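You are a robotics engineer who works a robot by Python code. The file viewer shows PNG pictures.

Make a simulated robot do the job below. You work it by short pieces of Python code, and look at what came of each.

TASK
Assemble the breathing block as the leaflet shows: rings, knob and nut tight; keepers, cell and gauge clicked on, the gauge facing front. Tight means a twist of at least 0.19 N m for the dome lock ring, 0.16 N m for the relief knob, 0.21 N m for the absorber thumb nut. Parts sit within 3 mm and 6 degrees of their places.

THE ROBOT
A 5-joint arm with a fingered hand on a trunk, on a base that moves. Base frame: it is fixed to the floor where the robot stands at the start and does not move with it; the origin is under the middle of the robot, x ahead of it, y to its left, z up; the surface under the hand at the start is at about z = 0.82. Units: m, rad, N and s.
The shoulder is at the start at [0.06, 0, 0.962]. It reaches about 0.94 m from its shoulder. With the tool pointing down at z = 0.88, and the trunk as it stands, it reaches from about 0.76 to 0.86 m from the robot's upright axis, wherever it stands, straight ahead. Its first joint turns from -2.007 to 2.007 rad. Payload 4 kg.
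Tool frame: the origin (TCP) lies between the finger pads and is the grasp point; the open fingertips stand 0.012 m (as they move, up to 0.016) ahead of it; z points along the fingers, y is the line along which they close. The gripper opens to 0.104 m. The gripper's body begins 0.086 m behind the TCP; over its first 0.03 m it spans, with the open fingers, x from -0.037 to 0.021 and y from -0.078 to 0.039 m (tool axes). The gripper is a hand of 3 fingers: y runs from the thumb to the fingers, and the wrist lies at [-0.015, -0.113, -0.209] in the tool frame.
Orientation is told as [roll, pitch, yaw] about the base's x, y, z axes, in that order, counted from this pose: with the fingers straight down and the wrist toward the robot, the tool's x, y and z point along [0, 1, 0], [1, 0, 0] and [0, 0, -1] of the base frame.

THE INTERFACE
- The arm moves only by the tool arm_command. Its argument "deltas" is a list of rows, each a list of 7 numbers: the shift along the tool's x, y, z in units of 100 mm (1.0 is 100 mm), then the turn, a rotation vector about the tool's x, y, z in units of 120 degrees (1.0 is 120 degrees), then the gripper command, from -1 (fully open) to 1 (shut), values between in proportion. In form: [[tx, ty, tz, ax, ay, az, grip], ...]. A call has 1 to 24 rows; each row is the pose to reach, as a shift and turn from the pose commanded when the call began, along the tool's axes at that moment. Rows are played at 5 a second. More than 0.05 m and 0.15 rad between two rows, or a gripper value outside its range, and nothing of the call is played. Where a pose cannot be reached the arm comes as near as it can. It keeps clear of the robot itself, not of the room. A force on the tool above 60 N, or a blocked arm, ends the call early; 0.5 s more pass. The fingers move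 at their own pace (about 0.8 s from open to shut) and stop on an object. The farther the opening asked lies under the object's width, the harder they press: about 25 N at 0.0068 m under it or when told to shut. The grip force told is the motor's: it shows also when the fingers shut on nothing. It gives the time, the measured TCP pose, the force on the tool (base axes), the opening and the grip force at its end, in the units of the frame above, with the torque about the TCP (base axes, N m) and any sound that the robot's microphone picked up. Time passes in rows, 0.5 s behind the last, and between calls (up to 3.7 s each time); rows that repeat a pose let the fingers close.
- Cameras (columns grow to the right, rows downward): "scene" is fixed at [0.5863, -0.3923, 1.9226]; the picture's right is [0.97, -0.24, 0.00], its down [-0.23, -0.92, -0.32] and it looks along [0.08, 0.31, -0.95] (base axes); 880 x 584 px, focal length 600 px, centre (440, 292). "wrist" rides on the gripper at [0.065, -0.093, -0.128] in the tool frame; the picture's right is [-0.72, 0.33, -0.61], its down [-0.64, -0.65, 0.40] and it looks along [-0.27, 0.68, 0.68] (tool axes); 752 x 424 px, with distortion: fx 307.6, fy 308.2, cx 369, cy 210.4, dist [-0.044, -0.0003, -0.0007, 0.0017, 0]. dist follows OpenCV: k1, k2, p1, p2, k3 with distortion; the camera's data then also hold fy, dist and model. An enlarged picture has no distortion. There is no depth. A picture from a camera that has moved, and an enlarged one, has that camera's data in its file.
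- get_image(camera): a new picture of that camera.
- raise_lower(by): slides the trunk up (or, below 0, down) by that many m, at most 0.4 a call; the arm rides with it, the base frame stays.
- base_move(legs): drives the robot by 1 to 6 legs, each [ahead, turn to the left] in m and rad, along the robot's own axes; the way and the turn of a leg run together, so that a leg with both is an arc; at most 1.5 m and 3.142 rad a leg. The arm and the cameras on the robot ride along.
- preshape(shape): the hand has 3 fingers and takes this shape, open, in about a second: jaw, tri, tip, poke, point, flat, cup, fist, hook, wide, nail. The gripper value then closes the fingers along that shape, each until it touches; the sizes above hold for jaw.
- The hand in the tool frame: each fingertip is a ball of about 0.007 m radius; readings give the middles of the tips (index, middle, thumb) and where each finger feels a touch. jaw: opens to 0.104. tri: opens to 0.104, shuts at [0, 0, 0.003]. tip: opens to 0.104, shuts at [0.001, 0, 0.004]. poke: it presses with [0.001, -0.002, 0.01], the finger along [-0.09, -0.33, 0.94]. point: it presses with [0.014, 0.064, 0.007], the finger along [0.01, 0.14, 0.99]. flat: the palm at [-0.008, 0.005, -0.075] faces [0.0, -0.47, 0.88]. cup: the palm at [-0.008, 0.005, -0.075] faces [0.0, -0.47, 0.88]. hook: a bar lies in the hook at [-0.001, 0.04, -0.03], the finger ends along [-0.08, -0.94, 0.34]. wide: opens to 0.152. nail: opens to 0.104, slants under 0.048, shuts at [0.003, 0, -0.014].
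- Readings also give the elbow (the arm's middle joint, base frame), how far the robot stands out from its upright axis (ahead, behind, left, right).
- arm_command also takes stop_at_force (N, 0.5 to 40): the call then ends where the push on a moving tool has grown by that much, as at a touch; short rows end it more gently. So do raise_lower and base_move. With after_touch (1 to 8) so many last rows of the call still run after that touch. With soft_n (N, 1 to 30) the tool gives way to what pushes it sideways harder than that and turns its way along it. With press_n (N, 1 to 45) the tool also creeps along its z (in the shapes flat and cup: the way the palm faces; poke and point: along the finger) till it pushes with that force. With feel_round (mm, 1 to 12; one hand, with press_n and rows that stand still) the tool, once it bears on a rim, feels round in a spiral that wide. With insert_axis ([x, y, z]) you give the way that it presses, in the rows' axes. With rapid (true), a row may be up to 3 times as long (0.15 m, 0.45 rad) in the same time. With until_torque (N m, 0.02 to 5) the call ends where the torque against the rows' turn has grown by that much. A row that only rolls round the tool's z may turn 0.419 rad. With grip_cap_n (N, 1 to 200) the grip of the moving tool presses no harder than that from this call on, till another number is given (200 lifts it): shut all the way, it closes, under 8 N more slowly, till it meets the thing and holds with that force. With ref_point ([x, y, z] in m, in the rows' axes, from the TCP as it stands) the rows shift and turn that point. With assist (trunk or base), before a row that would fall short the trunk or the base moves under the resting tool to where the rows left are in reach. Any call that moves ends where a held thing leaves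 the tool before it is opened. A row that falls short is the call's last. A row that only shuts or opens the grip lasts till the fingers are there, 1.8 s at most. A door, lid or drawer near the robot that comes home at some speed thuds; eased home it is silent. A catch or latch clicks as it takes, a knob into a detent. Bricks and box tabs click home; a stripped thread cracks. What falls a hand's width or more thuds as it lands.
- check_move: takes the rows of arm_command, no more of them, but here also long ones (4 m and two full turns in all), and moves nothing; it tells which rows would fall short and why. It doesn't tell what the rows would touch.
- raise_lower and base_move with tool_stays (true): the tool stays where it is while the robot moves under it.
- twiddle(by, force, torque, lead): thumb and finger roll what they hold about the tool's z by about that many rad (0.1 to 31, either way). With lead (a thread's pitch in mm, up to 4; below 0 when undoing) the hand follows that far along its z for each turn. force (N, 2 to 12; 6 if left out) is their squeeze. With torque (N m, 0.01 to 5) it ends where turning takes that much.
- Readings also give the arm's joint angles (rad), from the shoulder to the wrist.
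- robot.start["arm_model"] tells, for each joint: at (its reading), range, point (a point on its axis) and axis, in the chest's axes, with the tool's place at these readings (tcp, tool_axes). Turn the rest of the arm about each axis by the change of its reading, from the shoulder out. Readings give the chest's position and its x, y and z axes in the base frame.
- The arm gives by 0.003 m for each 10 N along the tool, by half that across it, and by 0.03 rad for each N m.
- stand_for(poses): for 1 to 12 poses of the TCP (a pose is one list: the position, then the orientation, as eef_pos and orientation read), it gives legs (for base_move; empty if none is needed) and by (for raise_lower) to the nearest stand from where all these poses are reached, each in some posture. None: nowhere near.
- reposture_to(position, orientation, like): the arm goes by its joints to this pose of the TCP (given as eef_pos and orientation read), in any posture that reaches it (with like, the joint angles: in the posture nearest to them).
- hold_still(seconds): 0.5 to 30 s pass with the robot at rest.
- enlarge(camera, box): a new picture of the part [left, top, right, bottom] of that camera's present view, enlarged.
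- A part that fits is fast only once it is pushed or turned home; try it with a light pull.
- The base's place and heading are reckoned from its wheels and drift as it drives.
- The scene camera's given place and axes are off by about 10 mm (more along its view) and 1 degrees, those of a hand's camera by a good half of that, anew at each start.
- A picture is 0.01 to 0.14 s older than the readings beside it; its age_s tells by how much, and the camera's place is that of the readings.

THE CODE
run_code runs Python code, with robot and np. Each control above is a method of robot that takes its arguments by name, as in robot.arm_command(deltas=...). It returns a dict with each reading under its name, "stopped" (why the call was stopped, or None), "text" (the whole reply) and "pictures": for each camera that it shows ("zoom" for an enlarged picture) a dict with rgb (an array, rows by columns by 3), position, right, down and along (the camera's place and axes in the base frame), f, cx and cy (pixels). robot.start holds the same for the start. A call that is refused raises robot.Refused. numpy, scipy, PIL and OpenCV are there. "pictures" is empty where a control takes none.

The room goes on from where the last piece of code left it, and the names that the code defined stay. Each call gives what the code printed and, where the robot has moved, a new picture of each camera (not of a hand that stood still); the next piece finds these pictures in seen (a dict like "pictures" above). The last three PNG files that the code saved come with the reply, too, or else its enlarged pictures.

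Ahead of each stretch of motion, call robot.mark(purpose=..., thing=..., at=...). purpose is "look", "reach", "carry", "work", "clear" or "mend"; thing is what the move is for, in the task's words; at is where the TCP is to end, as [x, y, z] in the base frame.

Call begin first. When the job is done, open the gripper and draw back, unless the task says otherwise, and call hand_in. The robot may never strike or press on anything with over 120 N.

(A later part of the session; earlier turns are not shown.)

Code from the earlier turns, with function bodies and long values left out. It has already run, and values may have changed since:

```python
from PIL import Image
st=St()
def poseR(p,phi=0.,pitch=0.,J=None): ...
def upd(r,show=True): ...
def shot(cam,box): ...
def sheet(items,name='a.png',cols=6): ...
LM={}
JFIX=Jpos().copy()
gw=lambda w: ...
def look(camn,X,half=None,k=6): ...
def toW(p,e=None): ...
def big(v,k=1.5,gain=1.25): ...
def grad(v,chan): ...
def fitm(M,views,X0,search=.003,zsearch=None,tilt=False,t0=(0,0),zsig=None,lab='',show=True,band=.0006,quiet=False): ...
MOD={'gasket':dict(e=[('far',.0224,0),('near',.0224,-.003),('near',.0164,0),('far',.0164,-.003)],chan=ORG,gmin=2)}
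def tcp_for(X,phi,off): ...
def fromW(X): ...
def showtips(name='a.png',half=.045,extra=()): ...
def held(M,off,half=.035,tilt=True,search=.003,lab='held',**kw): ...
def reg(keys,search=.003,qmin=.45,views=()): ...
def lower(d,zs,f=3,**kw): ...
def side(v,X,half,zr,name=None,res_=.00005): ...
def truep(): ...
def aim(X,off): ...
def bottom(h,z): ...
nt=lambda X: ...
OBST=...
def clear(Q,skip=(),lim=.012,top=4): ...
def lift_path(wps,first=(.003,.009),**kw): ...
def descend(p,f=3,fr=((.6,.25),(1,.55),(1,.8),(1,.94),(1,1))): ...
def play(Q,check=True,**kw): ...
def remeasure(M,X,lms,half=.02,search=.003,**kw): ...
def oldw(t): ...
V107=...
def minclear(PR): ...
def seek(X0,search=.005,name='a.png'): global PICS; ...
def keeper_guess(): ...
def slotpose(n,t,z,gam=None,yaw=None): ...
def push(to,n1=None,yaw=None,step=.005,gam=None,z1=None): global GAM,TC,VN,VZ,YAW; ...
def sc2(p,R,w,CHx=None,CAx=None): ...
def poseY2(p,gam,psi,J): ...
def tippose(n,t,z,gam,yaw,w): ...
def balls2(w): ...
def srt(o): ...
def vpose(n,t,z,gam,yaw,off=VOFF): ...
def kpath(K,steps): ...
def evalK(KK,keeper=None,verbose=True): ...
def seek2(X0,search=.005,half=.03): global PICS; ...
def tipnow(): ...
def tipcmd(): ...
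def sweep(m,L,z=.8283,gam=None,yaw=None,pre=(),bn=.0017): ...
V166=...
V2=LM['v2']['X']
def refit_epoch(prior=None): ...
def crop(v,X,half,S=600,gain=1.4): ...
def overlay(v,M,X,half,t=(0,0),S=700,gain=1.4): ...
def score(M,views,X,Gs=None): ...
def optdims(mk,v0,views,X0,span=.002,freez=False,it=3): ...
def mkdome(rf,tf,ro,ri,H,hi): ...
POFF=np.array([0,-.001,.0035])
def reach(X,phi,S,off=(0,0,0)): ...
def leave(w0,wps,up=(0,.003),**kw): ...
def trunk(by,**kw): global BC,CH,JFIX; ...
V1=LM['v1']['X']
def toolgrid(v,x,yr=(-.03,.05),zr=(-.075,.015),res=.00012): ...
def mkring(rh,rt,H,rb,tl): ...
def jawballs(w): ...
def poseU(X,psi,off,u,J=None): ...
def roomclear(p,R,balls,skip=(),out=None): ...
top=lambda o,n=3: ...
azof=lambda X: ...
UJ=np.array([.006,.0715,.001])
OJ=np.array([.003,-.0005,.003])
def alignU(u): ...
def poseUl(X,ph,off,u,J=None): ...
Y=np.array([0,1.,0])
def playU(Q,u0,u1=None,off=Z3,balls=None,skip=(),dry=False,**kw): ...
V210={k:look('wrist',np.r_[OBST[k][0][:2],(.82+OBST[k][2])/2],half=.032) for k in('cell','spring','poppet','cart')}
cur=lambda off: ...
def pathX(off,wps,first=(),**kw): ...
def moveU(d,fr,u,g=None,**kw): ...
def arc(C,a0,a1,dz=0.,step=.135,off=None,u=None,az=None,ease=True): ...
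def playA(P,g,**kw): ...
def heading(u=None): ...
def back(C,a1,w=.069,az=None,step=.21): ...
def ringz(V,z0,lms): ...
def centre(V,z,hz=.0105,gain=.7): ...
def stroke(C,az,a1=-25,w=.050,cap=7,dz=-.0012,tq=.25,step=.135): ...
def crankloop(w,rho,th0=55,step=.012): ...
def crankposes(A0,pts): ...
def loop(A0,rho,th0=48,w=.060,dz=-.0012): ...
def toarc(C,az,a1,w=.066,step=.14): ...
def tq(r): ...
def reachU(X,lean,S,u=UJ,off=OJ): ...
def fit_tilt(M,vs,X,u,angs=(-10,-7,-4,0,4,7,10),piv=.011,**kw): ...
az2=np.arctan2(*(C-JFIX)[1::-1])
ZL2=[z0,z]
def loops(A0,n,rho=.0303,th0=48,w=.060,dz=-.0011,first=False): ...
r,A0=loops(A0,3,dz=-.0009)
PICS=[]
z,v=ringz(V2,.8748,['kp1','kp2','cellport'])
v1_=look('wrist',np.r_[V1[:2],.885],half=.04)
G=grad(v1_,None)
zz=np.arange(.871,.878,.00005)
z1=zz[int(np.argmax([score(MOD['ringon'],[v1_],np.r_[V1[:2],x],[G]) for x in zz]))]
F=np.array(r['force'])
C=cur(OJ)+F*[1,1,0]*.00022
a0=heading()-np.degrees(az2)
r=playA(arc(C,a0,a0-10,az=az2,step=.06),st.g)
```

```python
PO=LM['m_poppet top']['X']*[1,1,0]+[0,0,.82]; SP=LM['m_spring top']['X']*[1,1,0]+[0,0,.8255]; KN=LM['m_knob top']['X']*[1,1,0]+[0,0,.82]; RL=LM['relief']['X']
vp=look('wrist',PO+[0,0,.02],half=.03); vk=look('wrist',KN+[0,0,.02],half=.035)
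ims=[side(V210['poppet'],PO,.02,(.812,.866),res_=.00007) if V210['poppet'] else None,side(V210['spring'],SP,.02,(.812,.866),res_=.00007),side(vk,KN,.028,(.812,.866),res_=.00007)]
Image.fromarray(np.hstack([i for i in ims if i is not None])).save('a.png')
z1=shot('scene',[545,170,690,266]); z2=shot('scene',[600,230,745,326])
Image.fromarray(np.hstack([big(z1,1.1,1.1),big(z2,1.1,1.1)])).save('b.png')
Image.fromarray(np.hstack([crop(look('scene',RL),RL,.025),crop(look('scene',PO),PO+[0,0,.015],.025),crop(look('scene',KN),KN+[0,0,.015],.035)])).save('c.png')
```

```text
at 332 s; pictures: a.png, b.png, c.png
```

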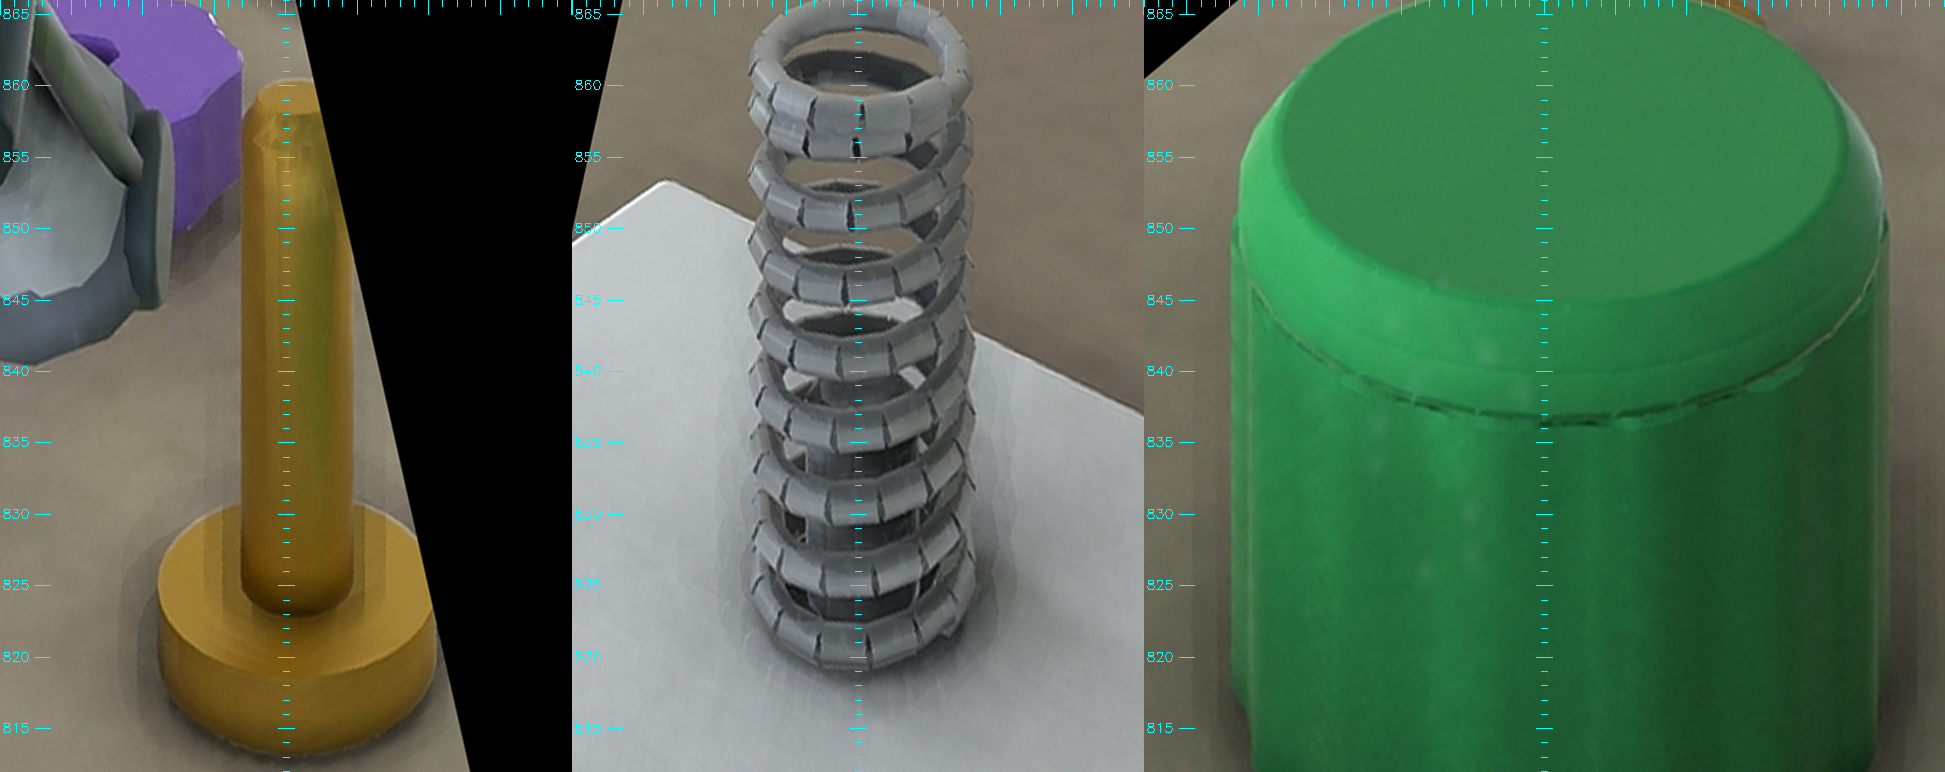

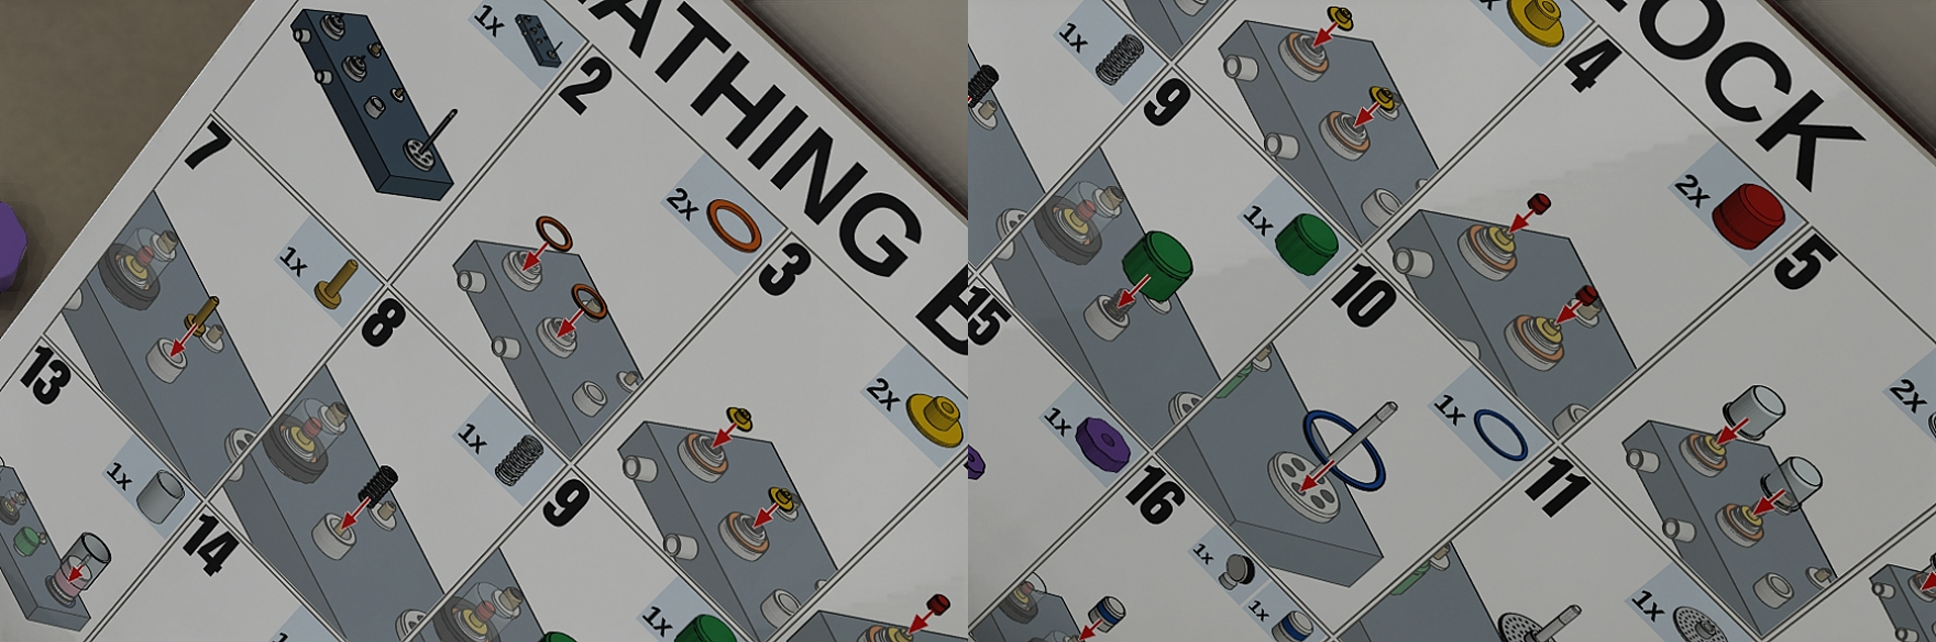

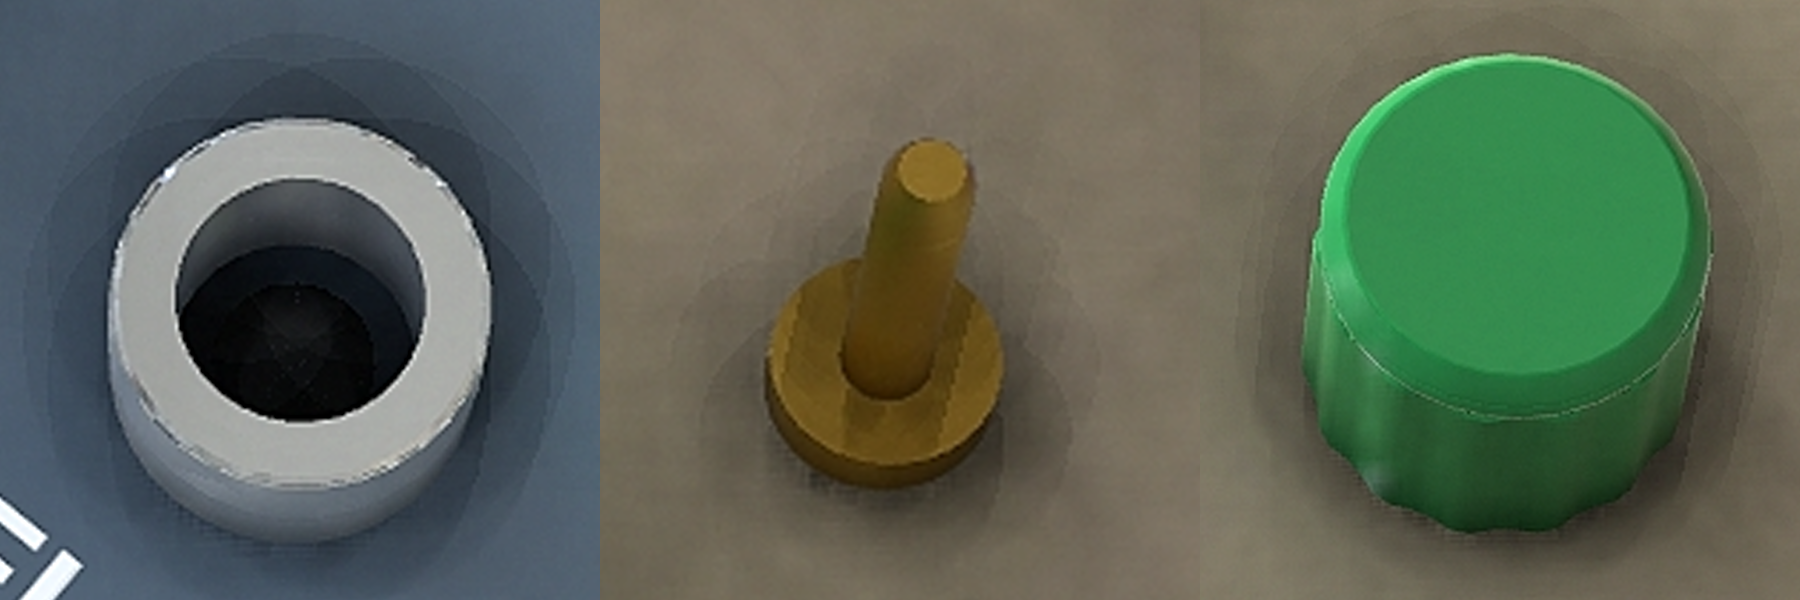

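```python
def mkpop(rh,hh,rs,H,rt): return dict(e=[('near',rh,0),('all',rh,hh),('side',rh,0,hh),('near',rs,hh),('side',rs,hh+.003,H-.003),('all',rt,H)],gmin=.6)
sp=look('scene',PO); vs=[v for v in(sp,V166['poppet'],V210['poppet'],V107['poppet'])]
v0,Xs=optdims(mkpop,[.0097,.005,.0039,.0385,.0026],vs,PO,span=.0008); MOD['poppet']=mkpop(*v0); POP=v0; PO=Xs[0].copy()
A=[overlay(v,MOD['poppet'],X,.026,S=400) for v,X in zip(vs,Xs)]
def mkknob(rt,H,r,h1,rb): return dict(e=[('all',rt,H),('far',r,H-.0035),('near',r,h1),('side',rb,.003,h1-.002),('near',rb-.0006,0)],gmin=.6)
sk_=look('scene',KN); vs=[sk_,vk,V107['knob'],V166['knob']]
v0,Xs=optdims(mkknob,[.0195,.0365,.0225,.030,.023],vs,KN,span=.001); MOD['knob']=mkknob(*v0); KNB=v0; KN=Xs[0].copy()
B=[overlay(v,MOD['knob'],X,.036,S=400) for v,X in zip(vs,Xs)]
def mkspr(ro,ri,H): return dict(e=[('far',ro,H-.001),('all',ri,H-.001),('side',ro,.002,H-.002),('near',ro,.001)],gmin=.6)
ss=look('scene',SP); vs=[ss,V166['spring'],V210['spring'],V107['spring']]
v0,Xs=optdims(mkspr,[.0078,.0053,.0375],vs,SP,span=.0008); MOD['spring']=mkspr(*v0); SPR=v0; SP=Xs[0].copy()
C_=[overlay(v,MOD['spring'],X,.026,S=400) for v,X in zip(vs,Xs)]
Image.fromarray(np.vstack([np.hstack(A),np.hstack(B),np.hstack(C_)])).save('a.png')
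```

```text
dims mm [ 9.75  4.97  3.98 38.86  2.73] [array([0.8686, 0.0938, 0.82  ]), array([0.8692, 0.0913, 0.82  ]), array([0.8693, 0.0932, 0.82  ]), array([0.8687, 0.0936, 0.82  ])]
dims mm [19.87 36.72 22.55 30.43 23.  ] [array([0.7996, 0.0749, 0.82  ]), array([0.8001, 0.0741, 0.82  ]), array([0.7993, 0.0746, 0.82  ]), array([0.8002, 0.0723, 0.82  ])]
dims mm [ 7.83  5.51 37.31] [array([0.7766, 0.2539, 0.8255]), array([0.7731, 0.2543, 0.8255]), array([0.7731, 0.2567, 0.8255]), array([0.7722, 0.2566, 0.8255])]
at 332 s; pictures: a.png
```

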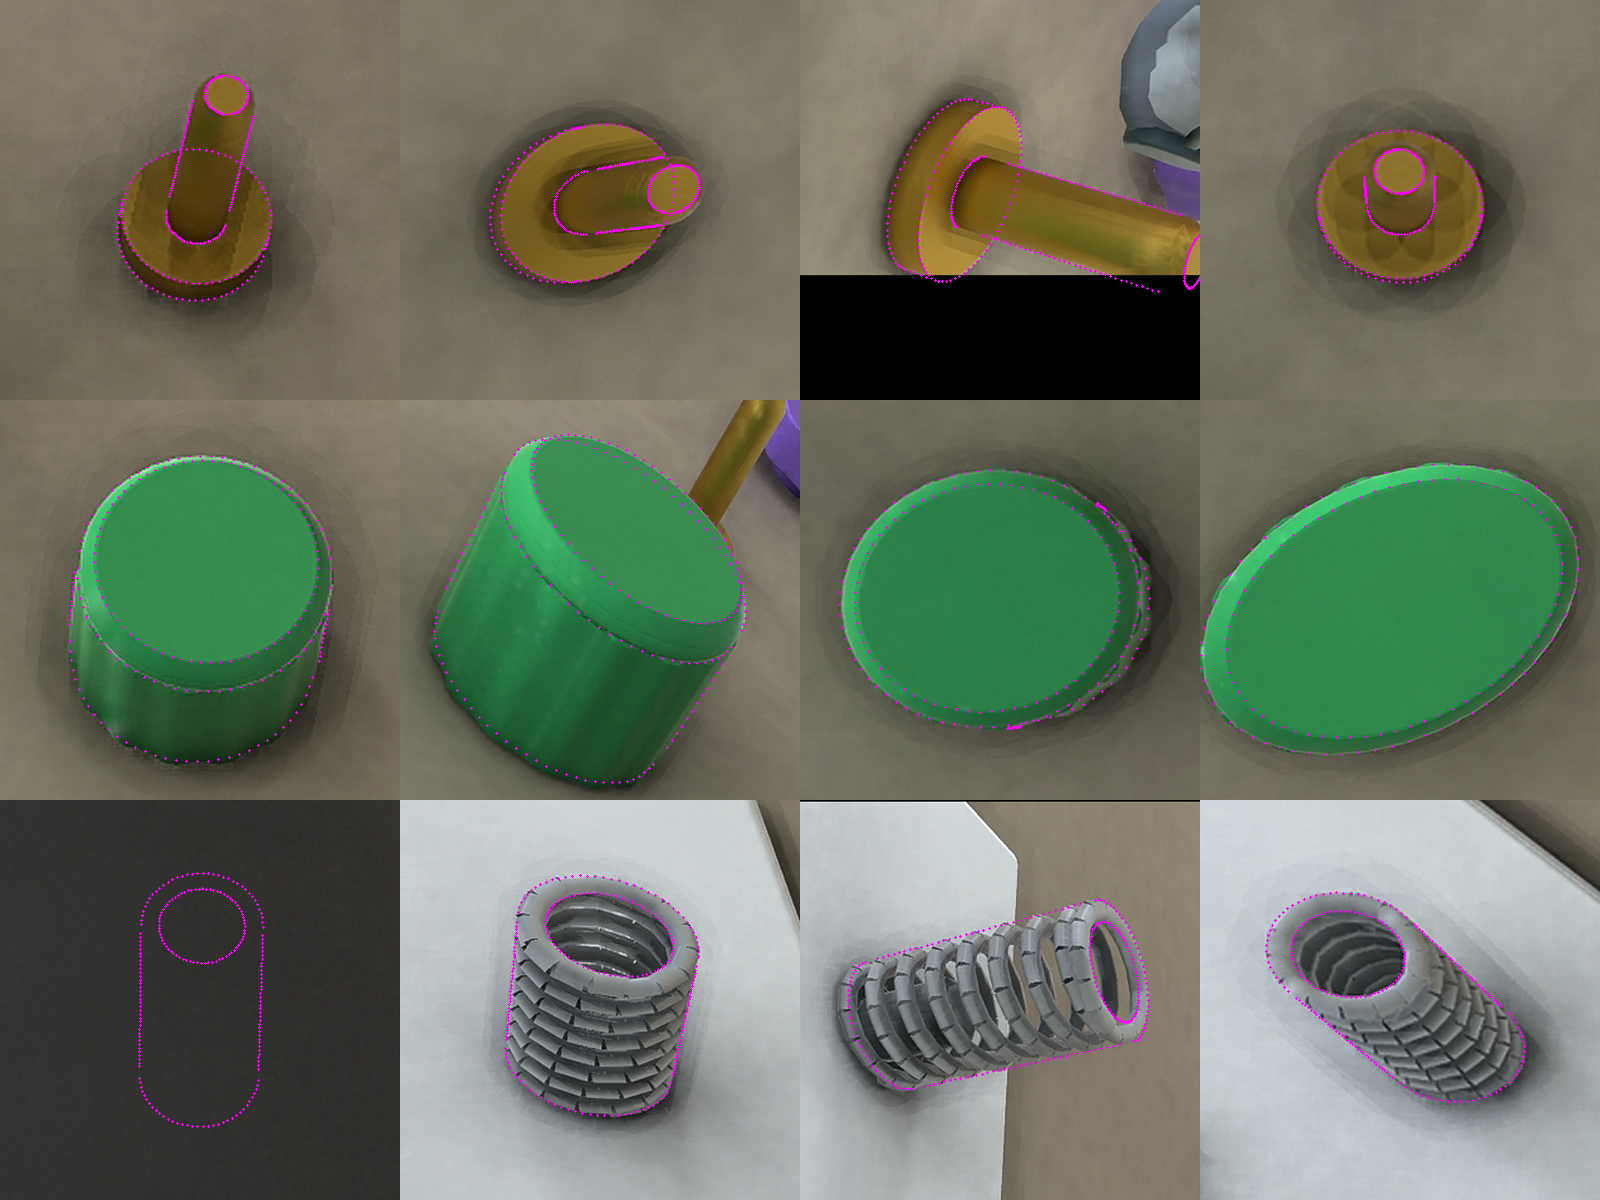

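```python
SP=Xs[3].copy(); OBST['ring2on']=(V2,.029,.892); OBST['poppet']=(PO,.0098,.859); OBST['knob']=(KN,.023,.857); OBST['spring']=(SP,.008,.863)
PH=-14; pg=tcp_for(fromW(PO+[0,0,.032]),PH,POFF); ph_=pg+[0,0,.030]; p0=st.p.copy()
Q=leave(.068,[(p0+[0,0,.045],-2,gw(.072)),(p0+[.015,.006,.07],-5,gw(.074)),(p0+[.11,.08,.07],-12,gw(.085)),(ph_+[-.03,-.022,.02],PH,-1),(ph_,PH,-1)],up=(0,.006))
robot.mark(purpose='reach',thing='brass poppet',at=[float(x) for x in pg])
r=playU(Q,UJ,Y,balls=jawballs,skip=('ring2on','block'),grip_cap_n=6)
r=upd(robot.preshape(shape='tip')); st.g=-1.; st.R=poseR(st.p,st.phi,J=JFIX)
PICS=[]; reg(['lid','nut','cart'],qmin=.55); m=fitm(MOD['poppet'],[look('wrist',PO+[0,0,.02],half=.03),look('scene',PO)],PO,search=.003,zsearch=.001,zsig=.003,lab='pop'); print((m['X']-PO)*1e3,'needed mm',(aim(m['X']+[0,0,.032],POFF)-st.p)*1e3); sheet(PICS,'a.png')
```

```text
14 rows, clear [(0.013, 'v2', 'i3'), (0.02, 'knob', 'ttip'), (0.036, 'poppet', 'itip'), (0.042, 'gport', 'i2')]
t 335.8 p [0.8673, 0.0964, 0.8866] o [-0.243, 0.004, 0.745] F [-0.3, -0.3, -0.2] T [-0.02, 0.03, 0.03] gap 0.1011 gf 0.0 stop None {"joints allow a turn about the tool's z of": [0.0, 0.0]}
   read-cmd mm [ 0.4 -1.5  1.2]
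   touch None 
t 336.7 p [0.8672, 0.0964, 0.8867] o [-0.243, 0.002, 0.745] F [-0.5, 0.6, -0.3] T [-0.01, -0.02, -0.03] gap 0.104 gf 0.1 stop None {}
reg [ 2.6 -0.9 -0.5 -1.2  0.3 -0.9] [('lid', np.float64(0.06)), ('nut', np.float64(0.04))]
  true-cmd mm [ 2.9 -2.4  0.8]
pop [0.8684 0.0935 0.8206] tilt deg [-0. -0.] q [0.82 0.82]
[-0.173  -0.3186  0.6087] needed mm [ -3.0336   2.0309 -30.1934]
at 337 s; pictures: scene, wrist, a.png
```

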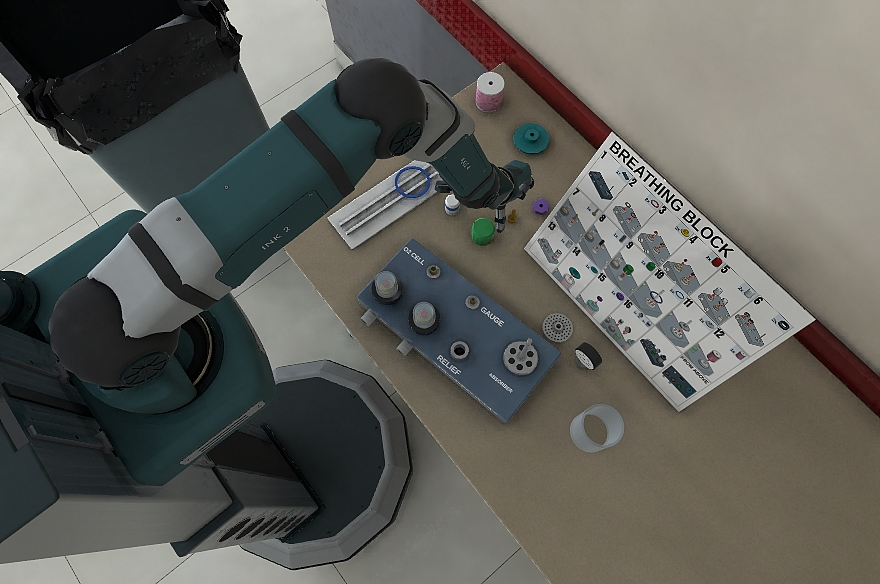

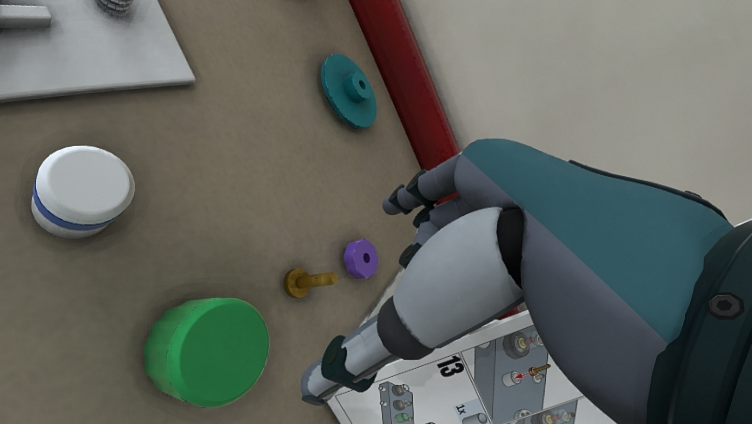

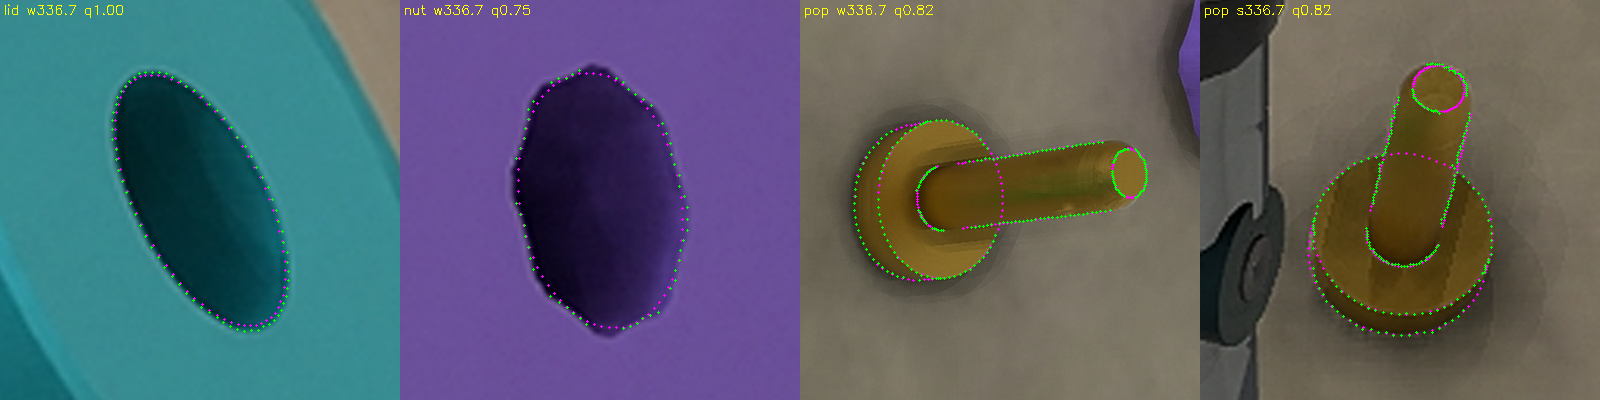

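```python
PO=m['X']*[1,1,0]+[0,0,.82]; POFF=np.array([0,-.0013,.0035])
d=aim(PO+[0,0,.0325],POFF)-st.p; d[:2]*=.8
Q=[(st.p+d*[a,a,b],st.phi,gw(w)) for a,b,w in((.4,.08,.06),(.8,.25,.02),(1,.55,.02),(1,.85,.02),(1,1,.02))]; clear(Q,skip=('poppet',))
r=play(Q); print(r['fingertips'])
PICS=[]; reg(['lid','nut'],qmin=.55); m=fitm(MOD['poppet'],[look('wrist',PO+[0,0,.02],half=.03),look('scene',PO)],PO,search=.002,zsearch=.0005,zsig=.002,lab='pop'); d=aim(m['X']+[0,0,.0325],POFF)-st.p; print((m['X']-PO)*1e3,'needed mm',d*1e3,'tool',st.R.T@d*1e3); sheet(PICS,'b.png'); showtips(half=.035)
```

```text
clearance [('knob', (0.014, 't2')), ('nut', (0.031, 'itip')), ('leaflet', (0.057, 'ttip')), ('cell', (0.082, 't3'))]
t 338.2 p [0.8642, 0.0979, 0.8564] F [0.2, 0.0, -0.1] T [0.0, -0.01, 0.02] gap 0.0269 gf 0.1 touch None {}
   read-cmd mm [-0.5 -1.8  1.3]
[[-0.0001, 0.0193, 0.0041], [-0.0094, -0.0038, -0.0467], [-0.0003, -0.022, 0.0027]]
reg [-0.2 -0.7 -0.5  0.3  0.3 -1. ] [('lid', np.float64(0.03)), ('nut', np.float64(0.05))]
  true-cmd mm [-0.6 -2.5  0.8]
pop [0.8683 0.0934 0.8208] tilt deg [ 0. -0.] q [0.79 0.68]
[-0.0881 -0.0966  0.8226] needed mm [2.8306 0.5047 0.862 ] tool [-1.7267  2.4123 -0.4579]
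at 338 s; pictures: scene, wrist, b.png, a.png
```

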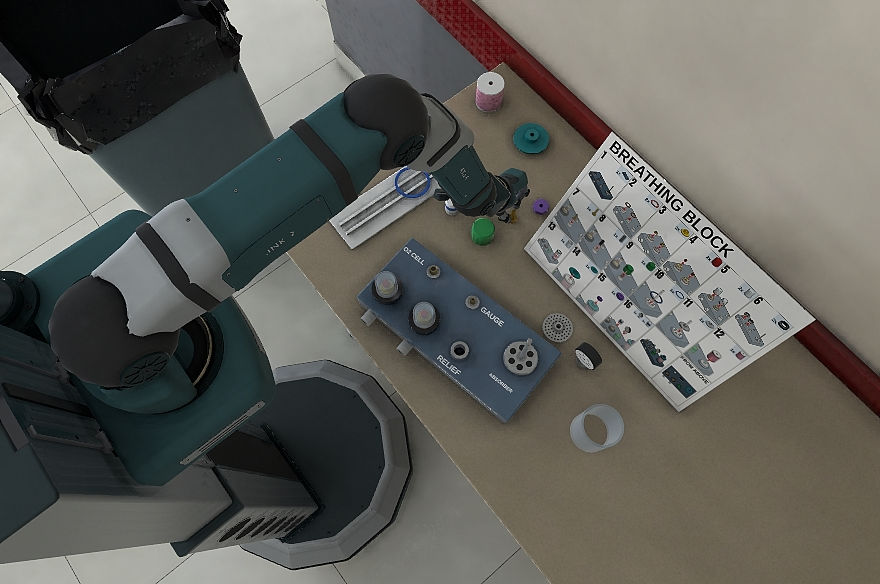

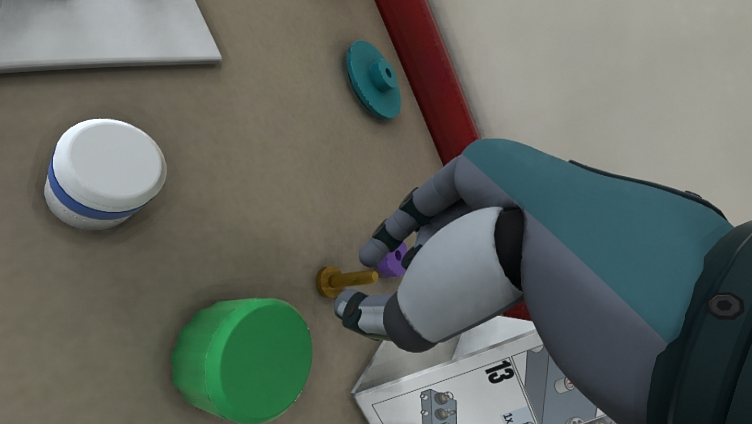

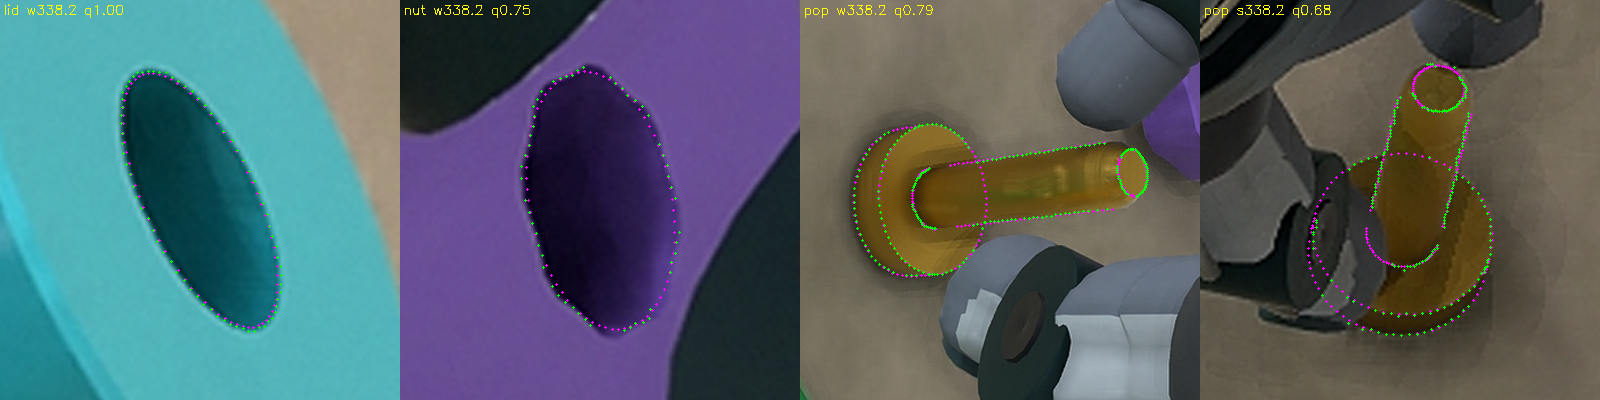

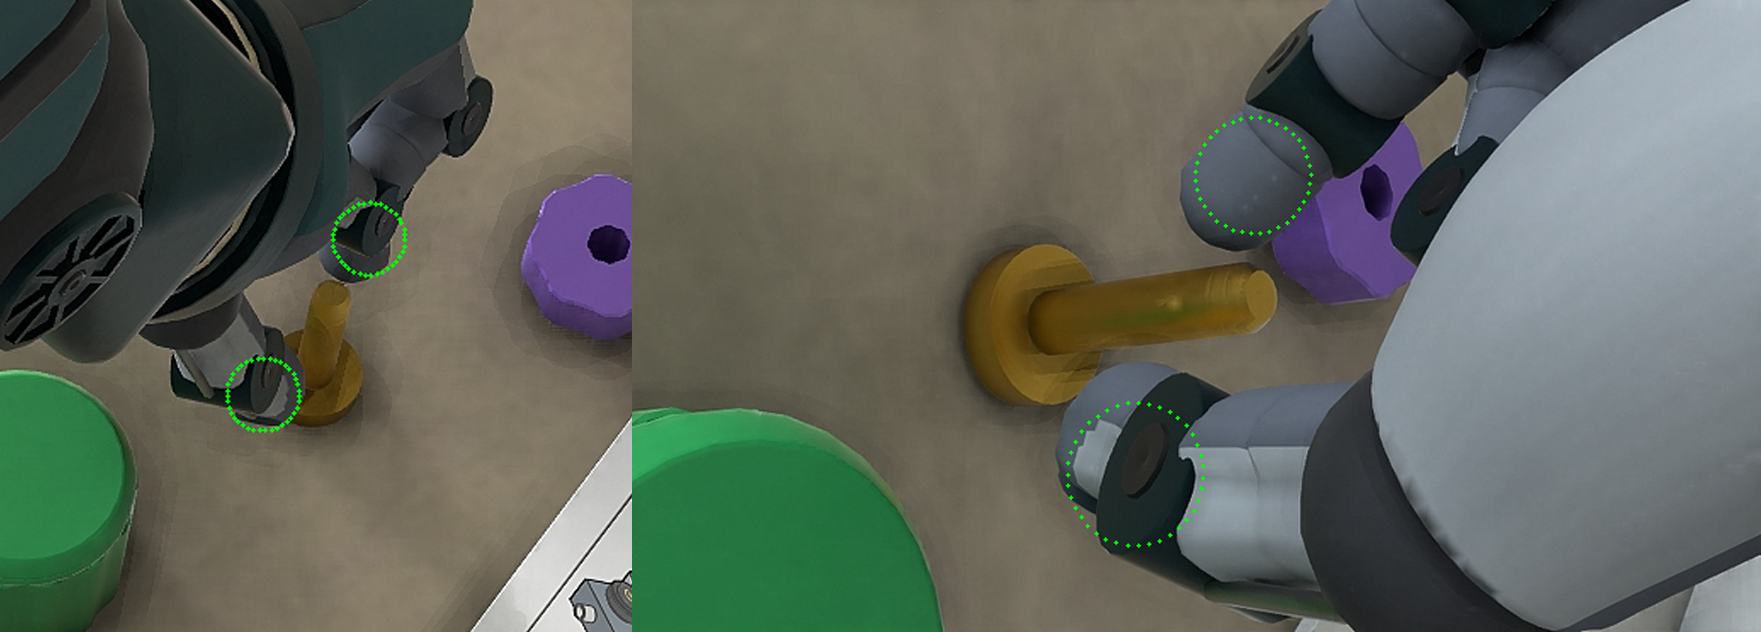

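```python
p=st.p+d*[.85,.85,0]
r=play([(p,st.phi,gw(.014)),(p,st.phi,1.)],grip_cap_n=5); print(r['fingertips'])
PICS=[]; reg(['lid','nut'],qmin=.55); m=fitm(MOD['poppet'],[look('wrist',PO+[0,0,.02],half=.03),look('scene',PO)],PO,search=.003,zsearch=.0005,zsig=.002,tilt=True,lab='pop'); OFF=st.Rm.T@(fromW(m['X'])-truep()); print('grip point in tool',st.Rm.T@(fromW(bottom(m,.0325))-truep())*1e3); sheet(PICS,'b.png')
```

```text
t 339.9 p [0.8671, 0.0993, 0.8563] F [-0.5, 0.2, -0.1] T [-0.01, -0.03, 0.0] gap 0.0027 gf 4.9 touch [[-0.0001, 0.0023, 0.0052], None, [-0.0017, -0.0053, 0.0034]] {}
   read-cmd mm [ 0.  -0.8  1.2]
[[0.0013, 0.0065, 0.0041], [-0.0095, -0.0037, -0.0503], [0.0002, -0.0119, 0.003]]
reg [ 0.3  0.4  0.5 -0.6 -0.2  1.1] [('lid', np.float64(0.04)), ('nut', np.float64(0.06))]
  true-cmd mm [ 0.3 -0.4  1.7]
pop [0.868  0.0931 0.8199] tilt deg [-0.5  0.4] q [0.31 0.56]
grip point in tool [-0.858  -3.1353  4.7808]
at 340 s; pictures: scene, wrist, b.png
```

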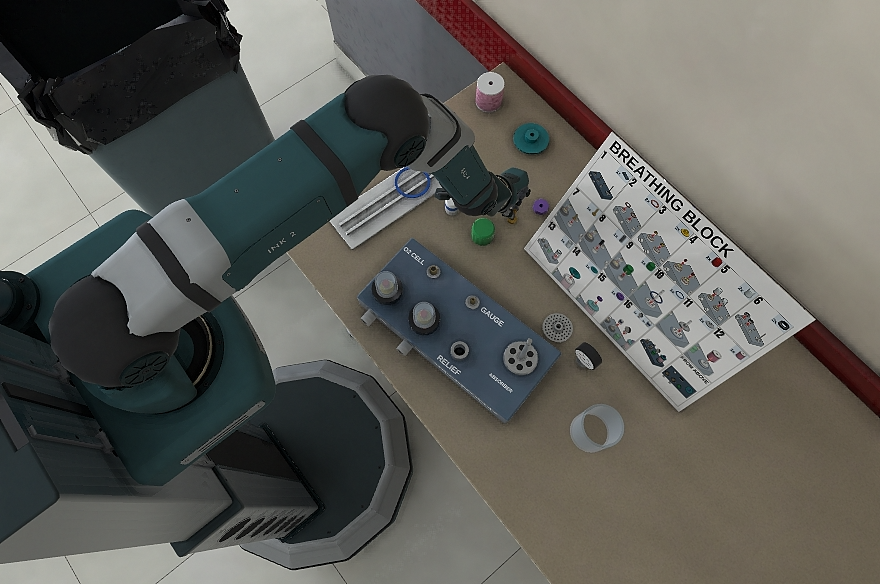

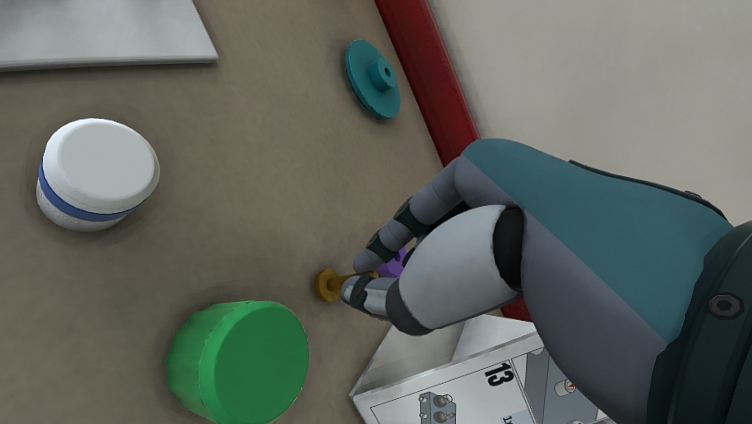

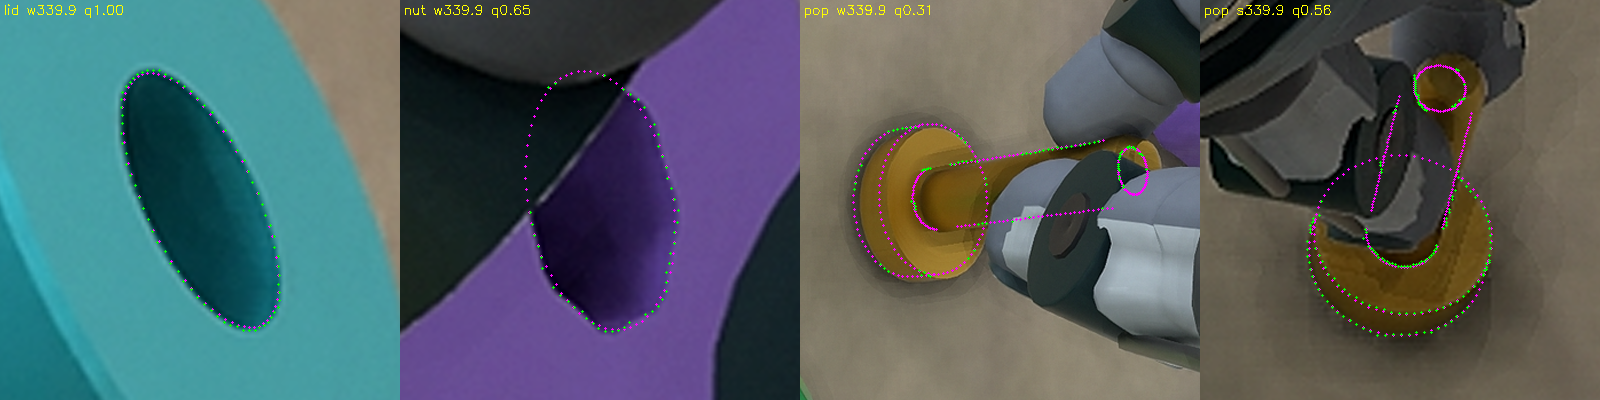

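```python
OBST.pop('poppet'); OFF=OFF+[-.001,0,0]
pt=tcp_for(fromW(np.r_[RL[:2],.8975]),PH,OFF)-[.001,0,0]
Q=lift_path([(st.p+[-.004,-.006,.062],None,None),(pt+[.04,.05,.018],None,None),(pt+[0,0,.012],None,None),(pt,None,None)],first=(.002,.008))
print(np.round([nt(toW(p+poseR(p,ph,J=JFIX)@OFF)[0]) for p,ph,g in Q],3)); clear(Q[3:],skip=('relief',))
robot.mark(purpose='carry',thing='brass poppet',at=[float(x) for x in pt-[0,0,.027]])
r=play(Q)
if r:
    PICS=[]; L3=['kp1','kp2','cellport','gport','gfl']; reg(L3,qmin=.55); h,vs=held('poppet',OFF,half=.035); print((h['X']-RL)*1e3); sheet(PICS,'a.png',4)
```

```text
[[ 0.832 -0.265  0.82 ]
 [ 0.832 -0.265  0.826]
 [ 0.831 -0.266  0.842]
 [ 0.822 -0.271  0.871]
 [ 0.798 -0.285  0.884]
 [ 0.772 -0.301  0.89 ]
 [ 0.745 -0.317  0.894]
 [ 0.718 -0.332  0.899]
 [ 0.692 -0.348  0.903]
 [ 0.665 -0.364  0.908]
 [ 0.638 -0.379  0.912]
 [ 0.611 -0.395  0.914]
 [ 0.583 -0.409  0.912]
 [ 0.563 -0.419  0.907]
 [ 0.56  -0.42   0.898]]
clearance [('gport', (0.046, 'ttip')), ('knob', (0.049, 'ttip')), ('v2', (0.05, 't2')), ('block', (0.053, 'itip'))]
t 343.5 p [0.6834, -0.1543, 0.9348] F [0.1, 0.2, 0.1] T [0.0, 0.01, 0.02] gap 0.0 gf 3.1 touch [[-0.0008, -0.0001, 0.0054], None, [-0.0016, -0.0062, 0.0038]] {}
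   read-cmd mm [-1.1 -0.5  0.6]
reg [ 1.7  0.4 -0.4  0.5  0.9 -0.6] [('kp2', np.float64(0.03)), ('cellport', np.float64(0.06)), ('gport', np.float64(0.04)), ('gfl', np.float64(0.08))]
  true-cmd mm [ 0.6 -0.1  0.2]
held [ 0.6822 -0.1598  0.8998] tilt deg [-0.3  0.5] q [0.43 0.53]
[-0.8031 -0.7723  8.2593]
at 344 s; pictures: scene, wrist, a.png
```

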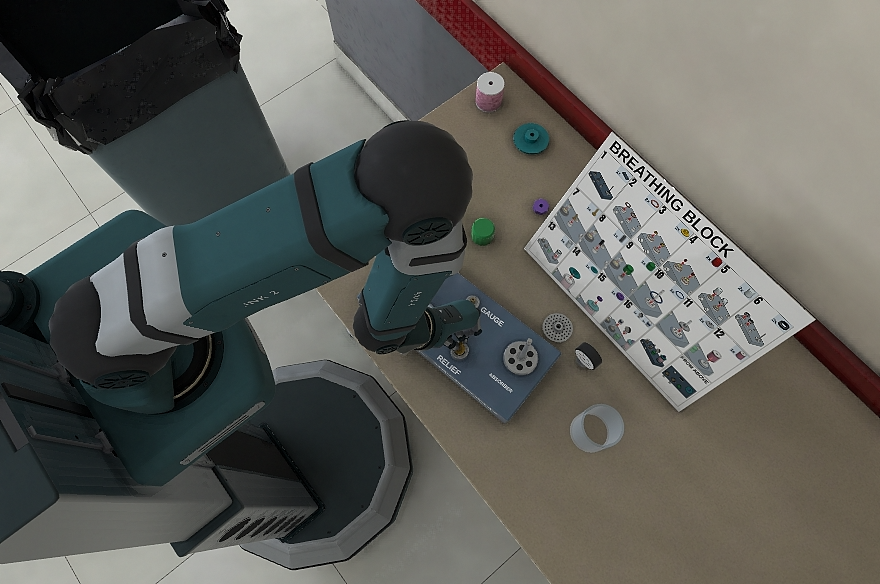

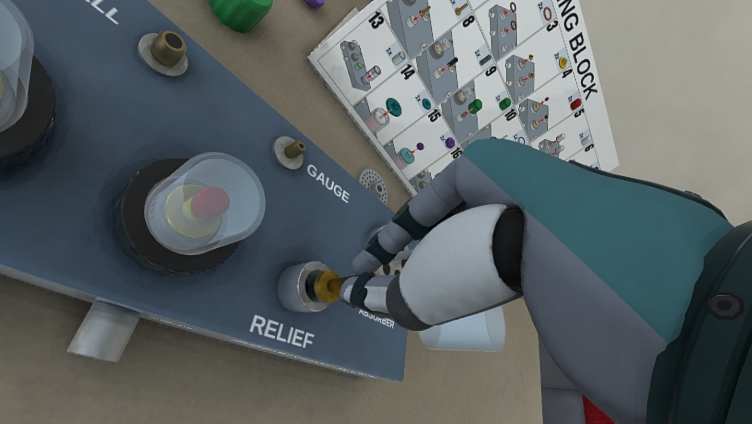

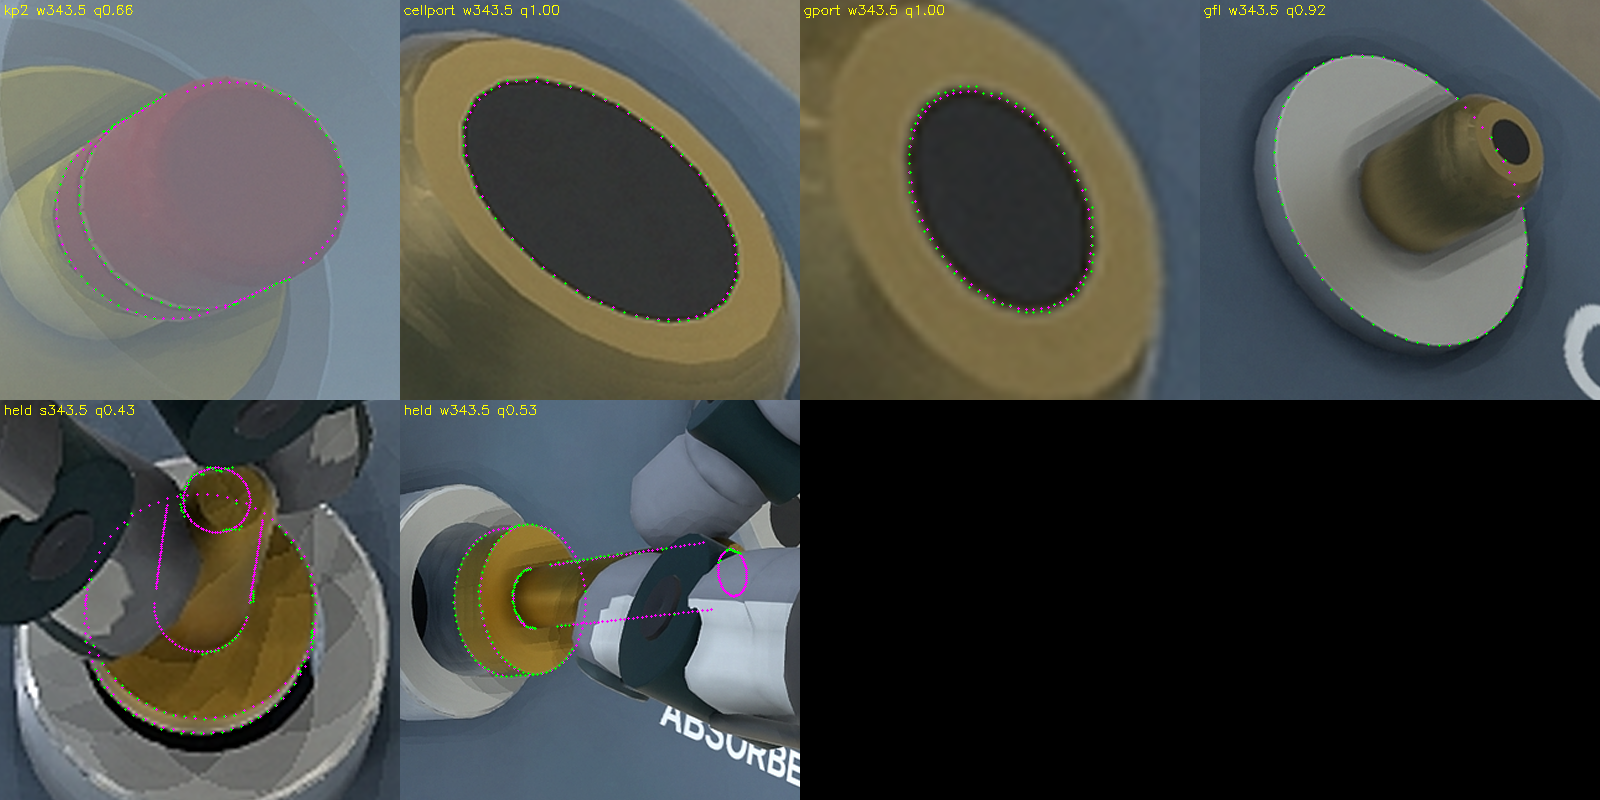

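```python
MOD['pophead']=dict(e=[('near',.00975,0),('all',.00975,.00497),('near',.00398,.00497)],gmin=.6); L3=['kp2','cellport','gport','gfl']
def place(M,h,T,zh,zend,lms,half=.035,f=2.5,zb=0.,tol=.0018,extra=.0012,steps=None):
    """trim to just above the fit, look again, then lower until it bears"""
    d=T-bottom(h,zb); d[2]=zh-h['X'][2]; p0=st.p.copy(); n=3 if abs(d[2])<.009 else 4
    r=descend(st.p+d*[.9,.9,1],f=f,fr=((.85,.35),(1,.85),(1,1)) if n==3 else ((.8,.25),(1,.6),(1,.9),(1,1)))
    h=remeasure(M,h['X']+(st.p-p0),lms,half=half,search=.002,t0=h['t']); d=T-bottom(h,zb); print('left mm',np.round(d[:2]*1e3,2)); P1=PICS[-2:]
    if r['stopped'] or np.hypot(*d[:2])>tol: sheet(P1,'a.png'); return h,r
    D=h['X'][2]-zend; zs=[.001,.003]+list(np.arange(.0065,D-.003,.005))+[D-.0015,D+extra] if steps is None else steps
    p0=st.p.copy(); r=lower(d,zs,f=f); print(r['stopped'],'went down',(p0-st.p)[2])
    Xe=h['X']+(st.p-p0); Xe[2]=max(Xe[2],zend); h=remeasure(M,Xe,lms,half=half,search=.002); print('now - target mm',np.round((h['X']-np.r_[T[:2],zend])*1e3,1)); sheet(P1+PICS[-2:],'a.png'); return h,r
PICS=[]; h,r=place('pophead',h,RL,.8935,.870,L3)
```

```text
t 344.4 p [0.6837, -0.153, 0.9284] F [-0.1, -0.5, -0.1] T [-0.03, 0.04, -0.01] gap 0.0 gf 2.9 touch [[-0.0009, 0.0008, 0.0056], None, [-0.0018, -0.0058, 0.0044]] {}
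   read-cmd mm [-1.5  0.1  0.5]
reg [ 0.8  0.3 -0.9 -0.2  0.9  0.8] [('kp2', np.float64(0.06)), ('cellport', np.float64(0.03)), ('gport', np.float64(0.07)), ('gfl', np.float64(0.05))]
  true-cmd mm [-0.7  0.3 -0.4]
now [ 0.6828 -0.1589  0.8931] tilt deg [0.3 3.4] q [0.49 0.83]
left mm [ 0.16 -0.18]
t 346.3 p [0.6856, -0.1545, 0.9051] F [0.2, -0.4, 0.7] T [-0.01, 0.02, -0.04] gap 0.0 gf 3.3 touch None {}
   read-cmd mm [ 0.2 -1.2  1.5]
None went down 0.024275919094141396
reg [-0.3  1.   0.6  0.4  0.6  0.2] [('kp2', np.float64(0.05)), ('cellport', np.float64(0.04)), ('gport', np.float64(0.03)), ('gfl', np.float64(0.03))]
  true-cmd mm [-0.1 -0.3  2.1]
now [ 0.6851 -0.16    0.8709] tilt deg [-2.4 -1.9] q [0.38 0.32]
now - target mm [ 2.1 -1.   0.9]
at 346 s; pictures: scene, wrist, a.png
```

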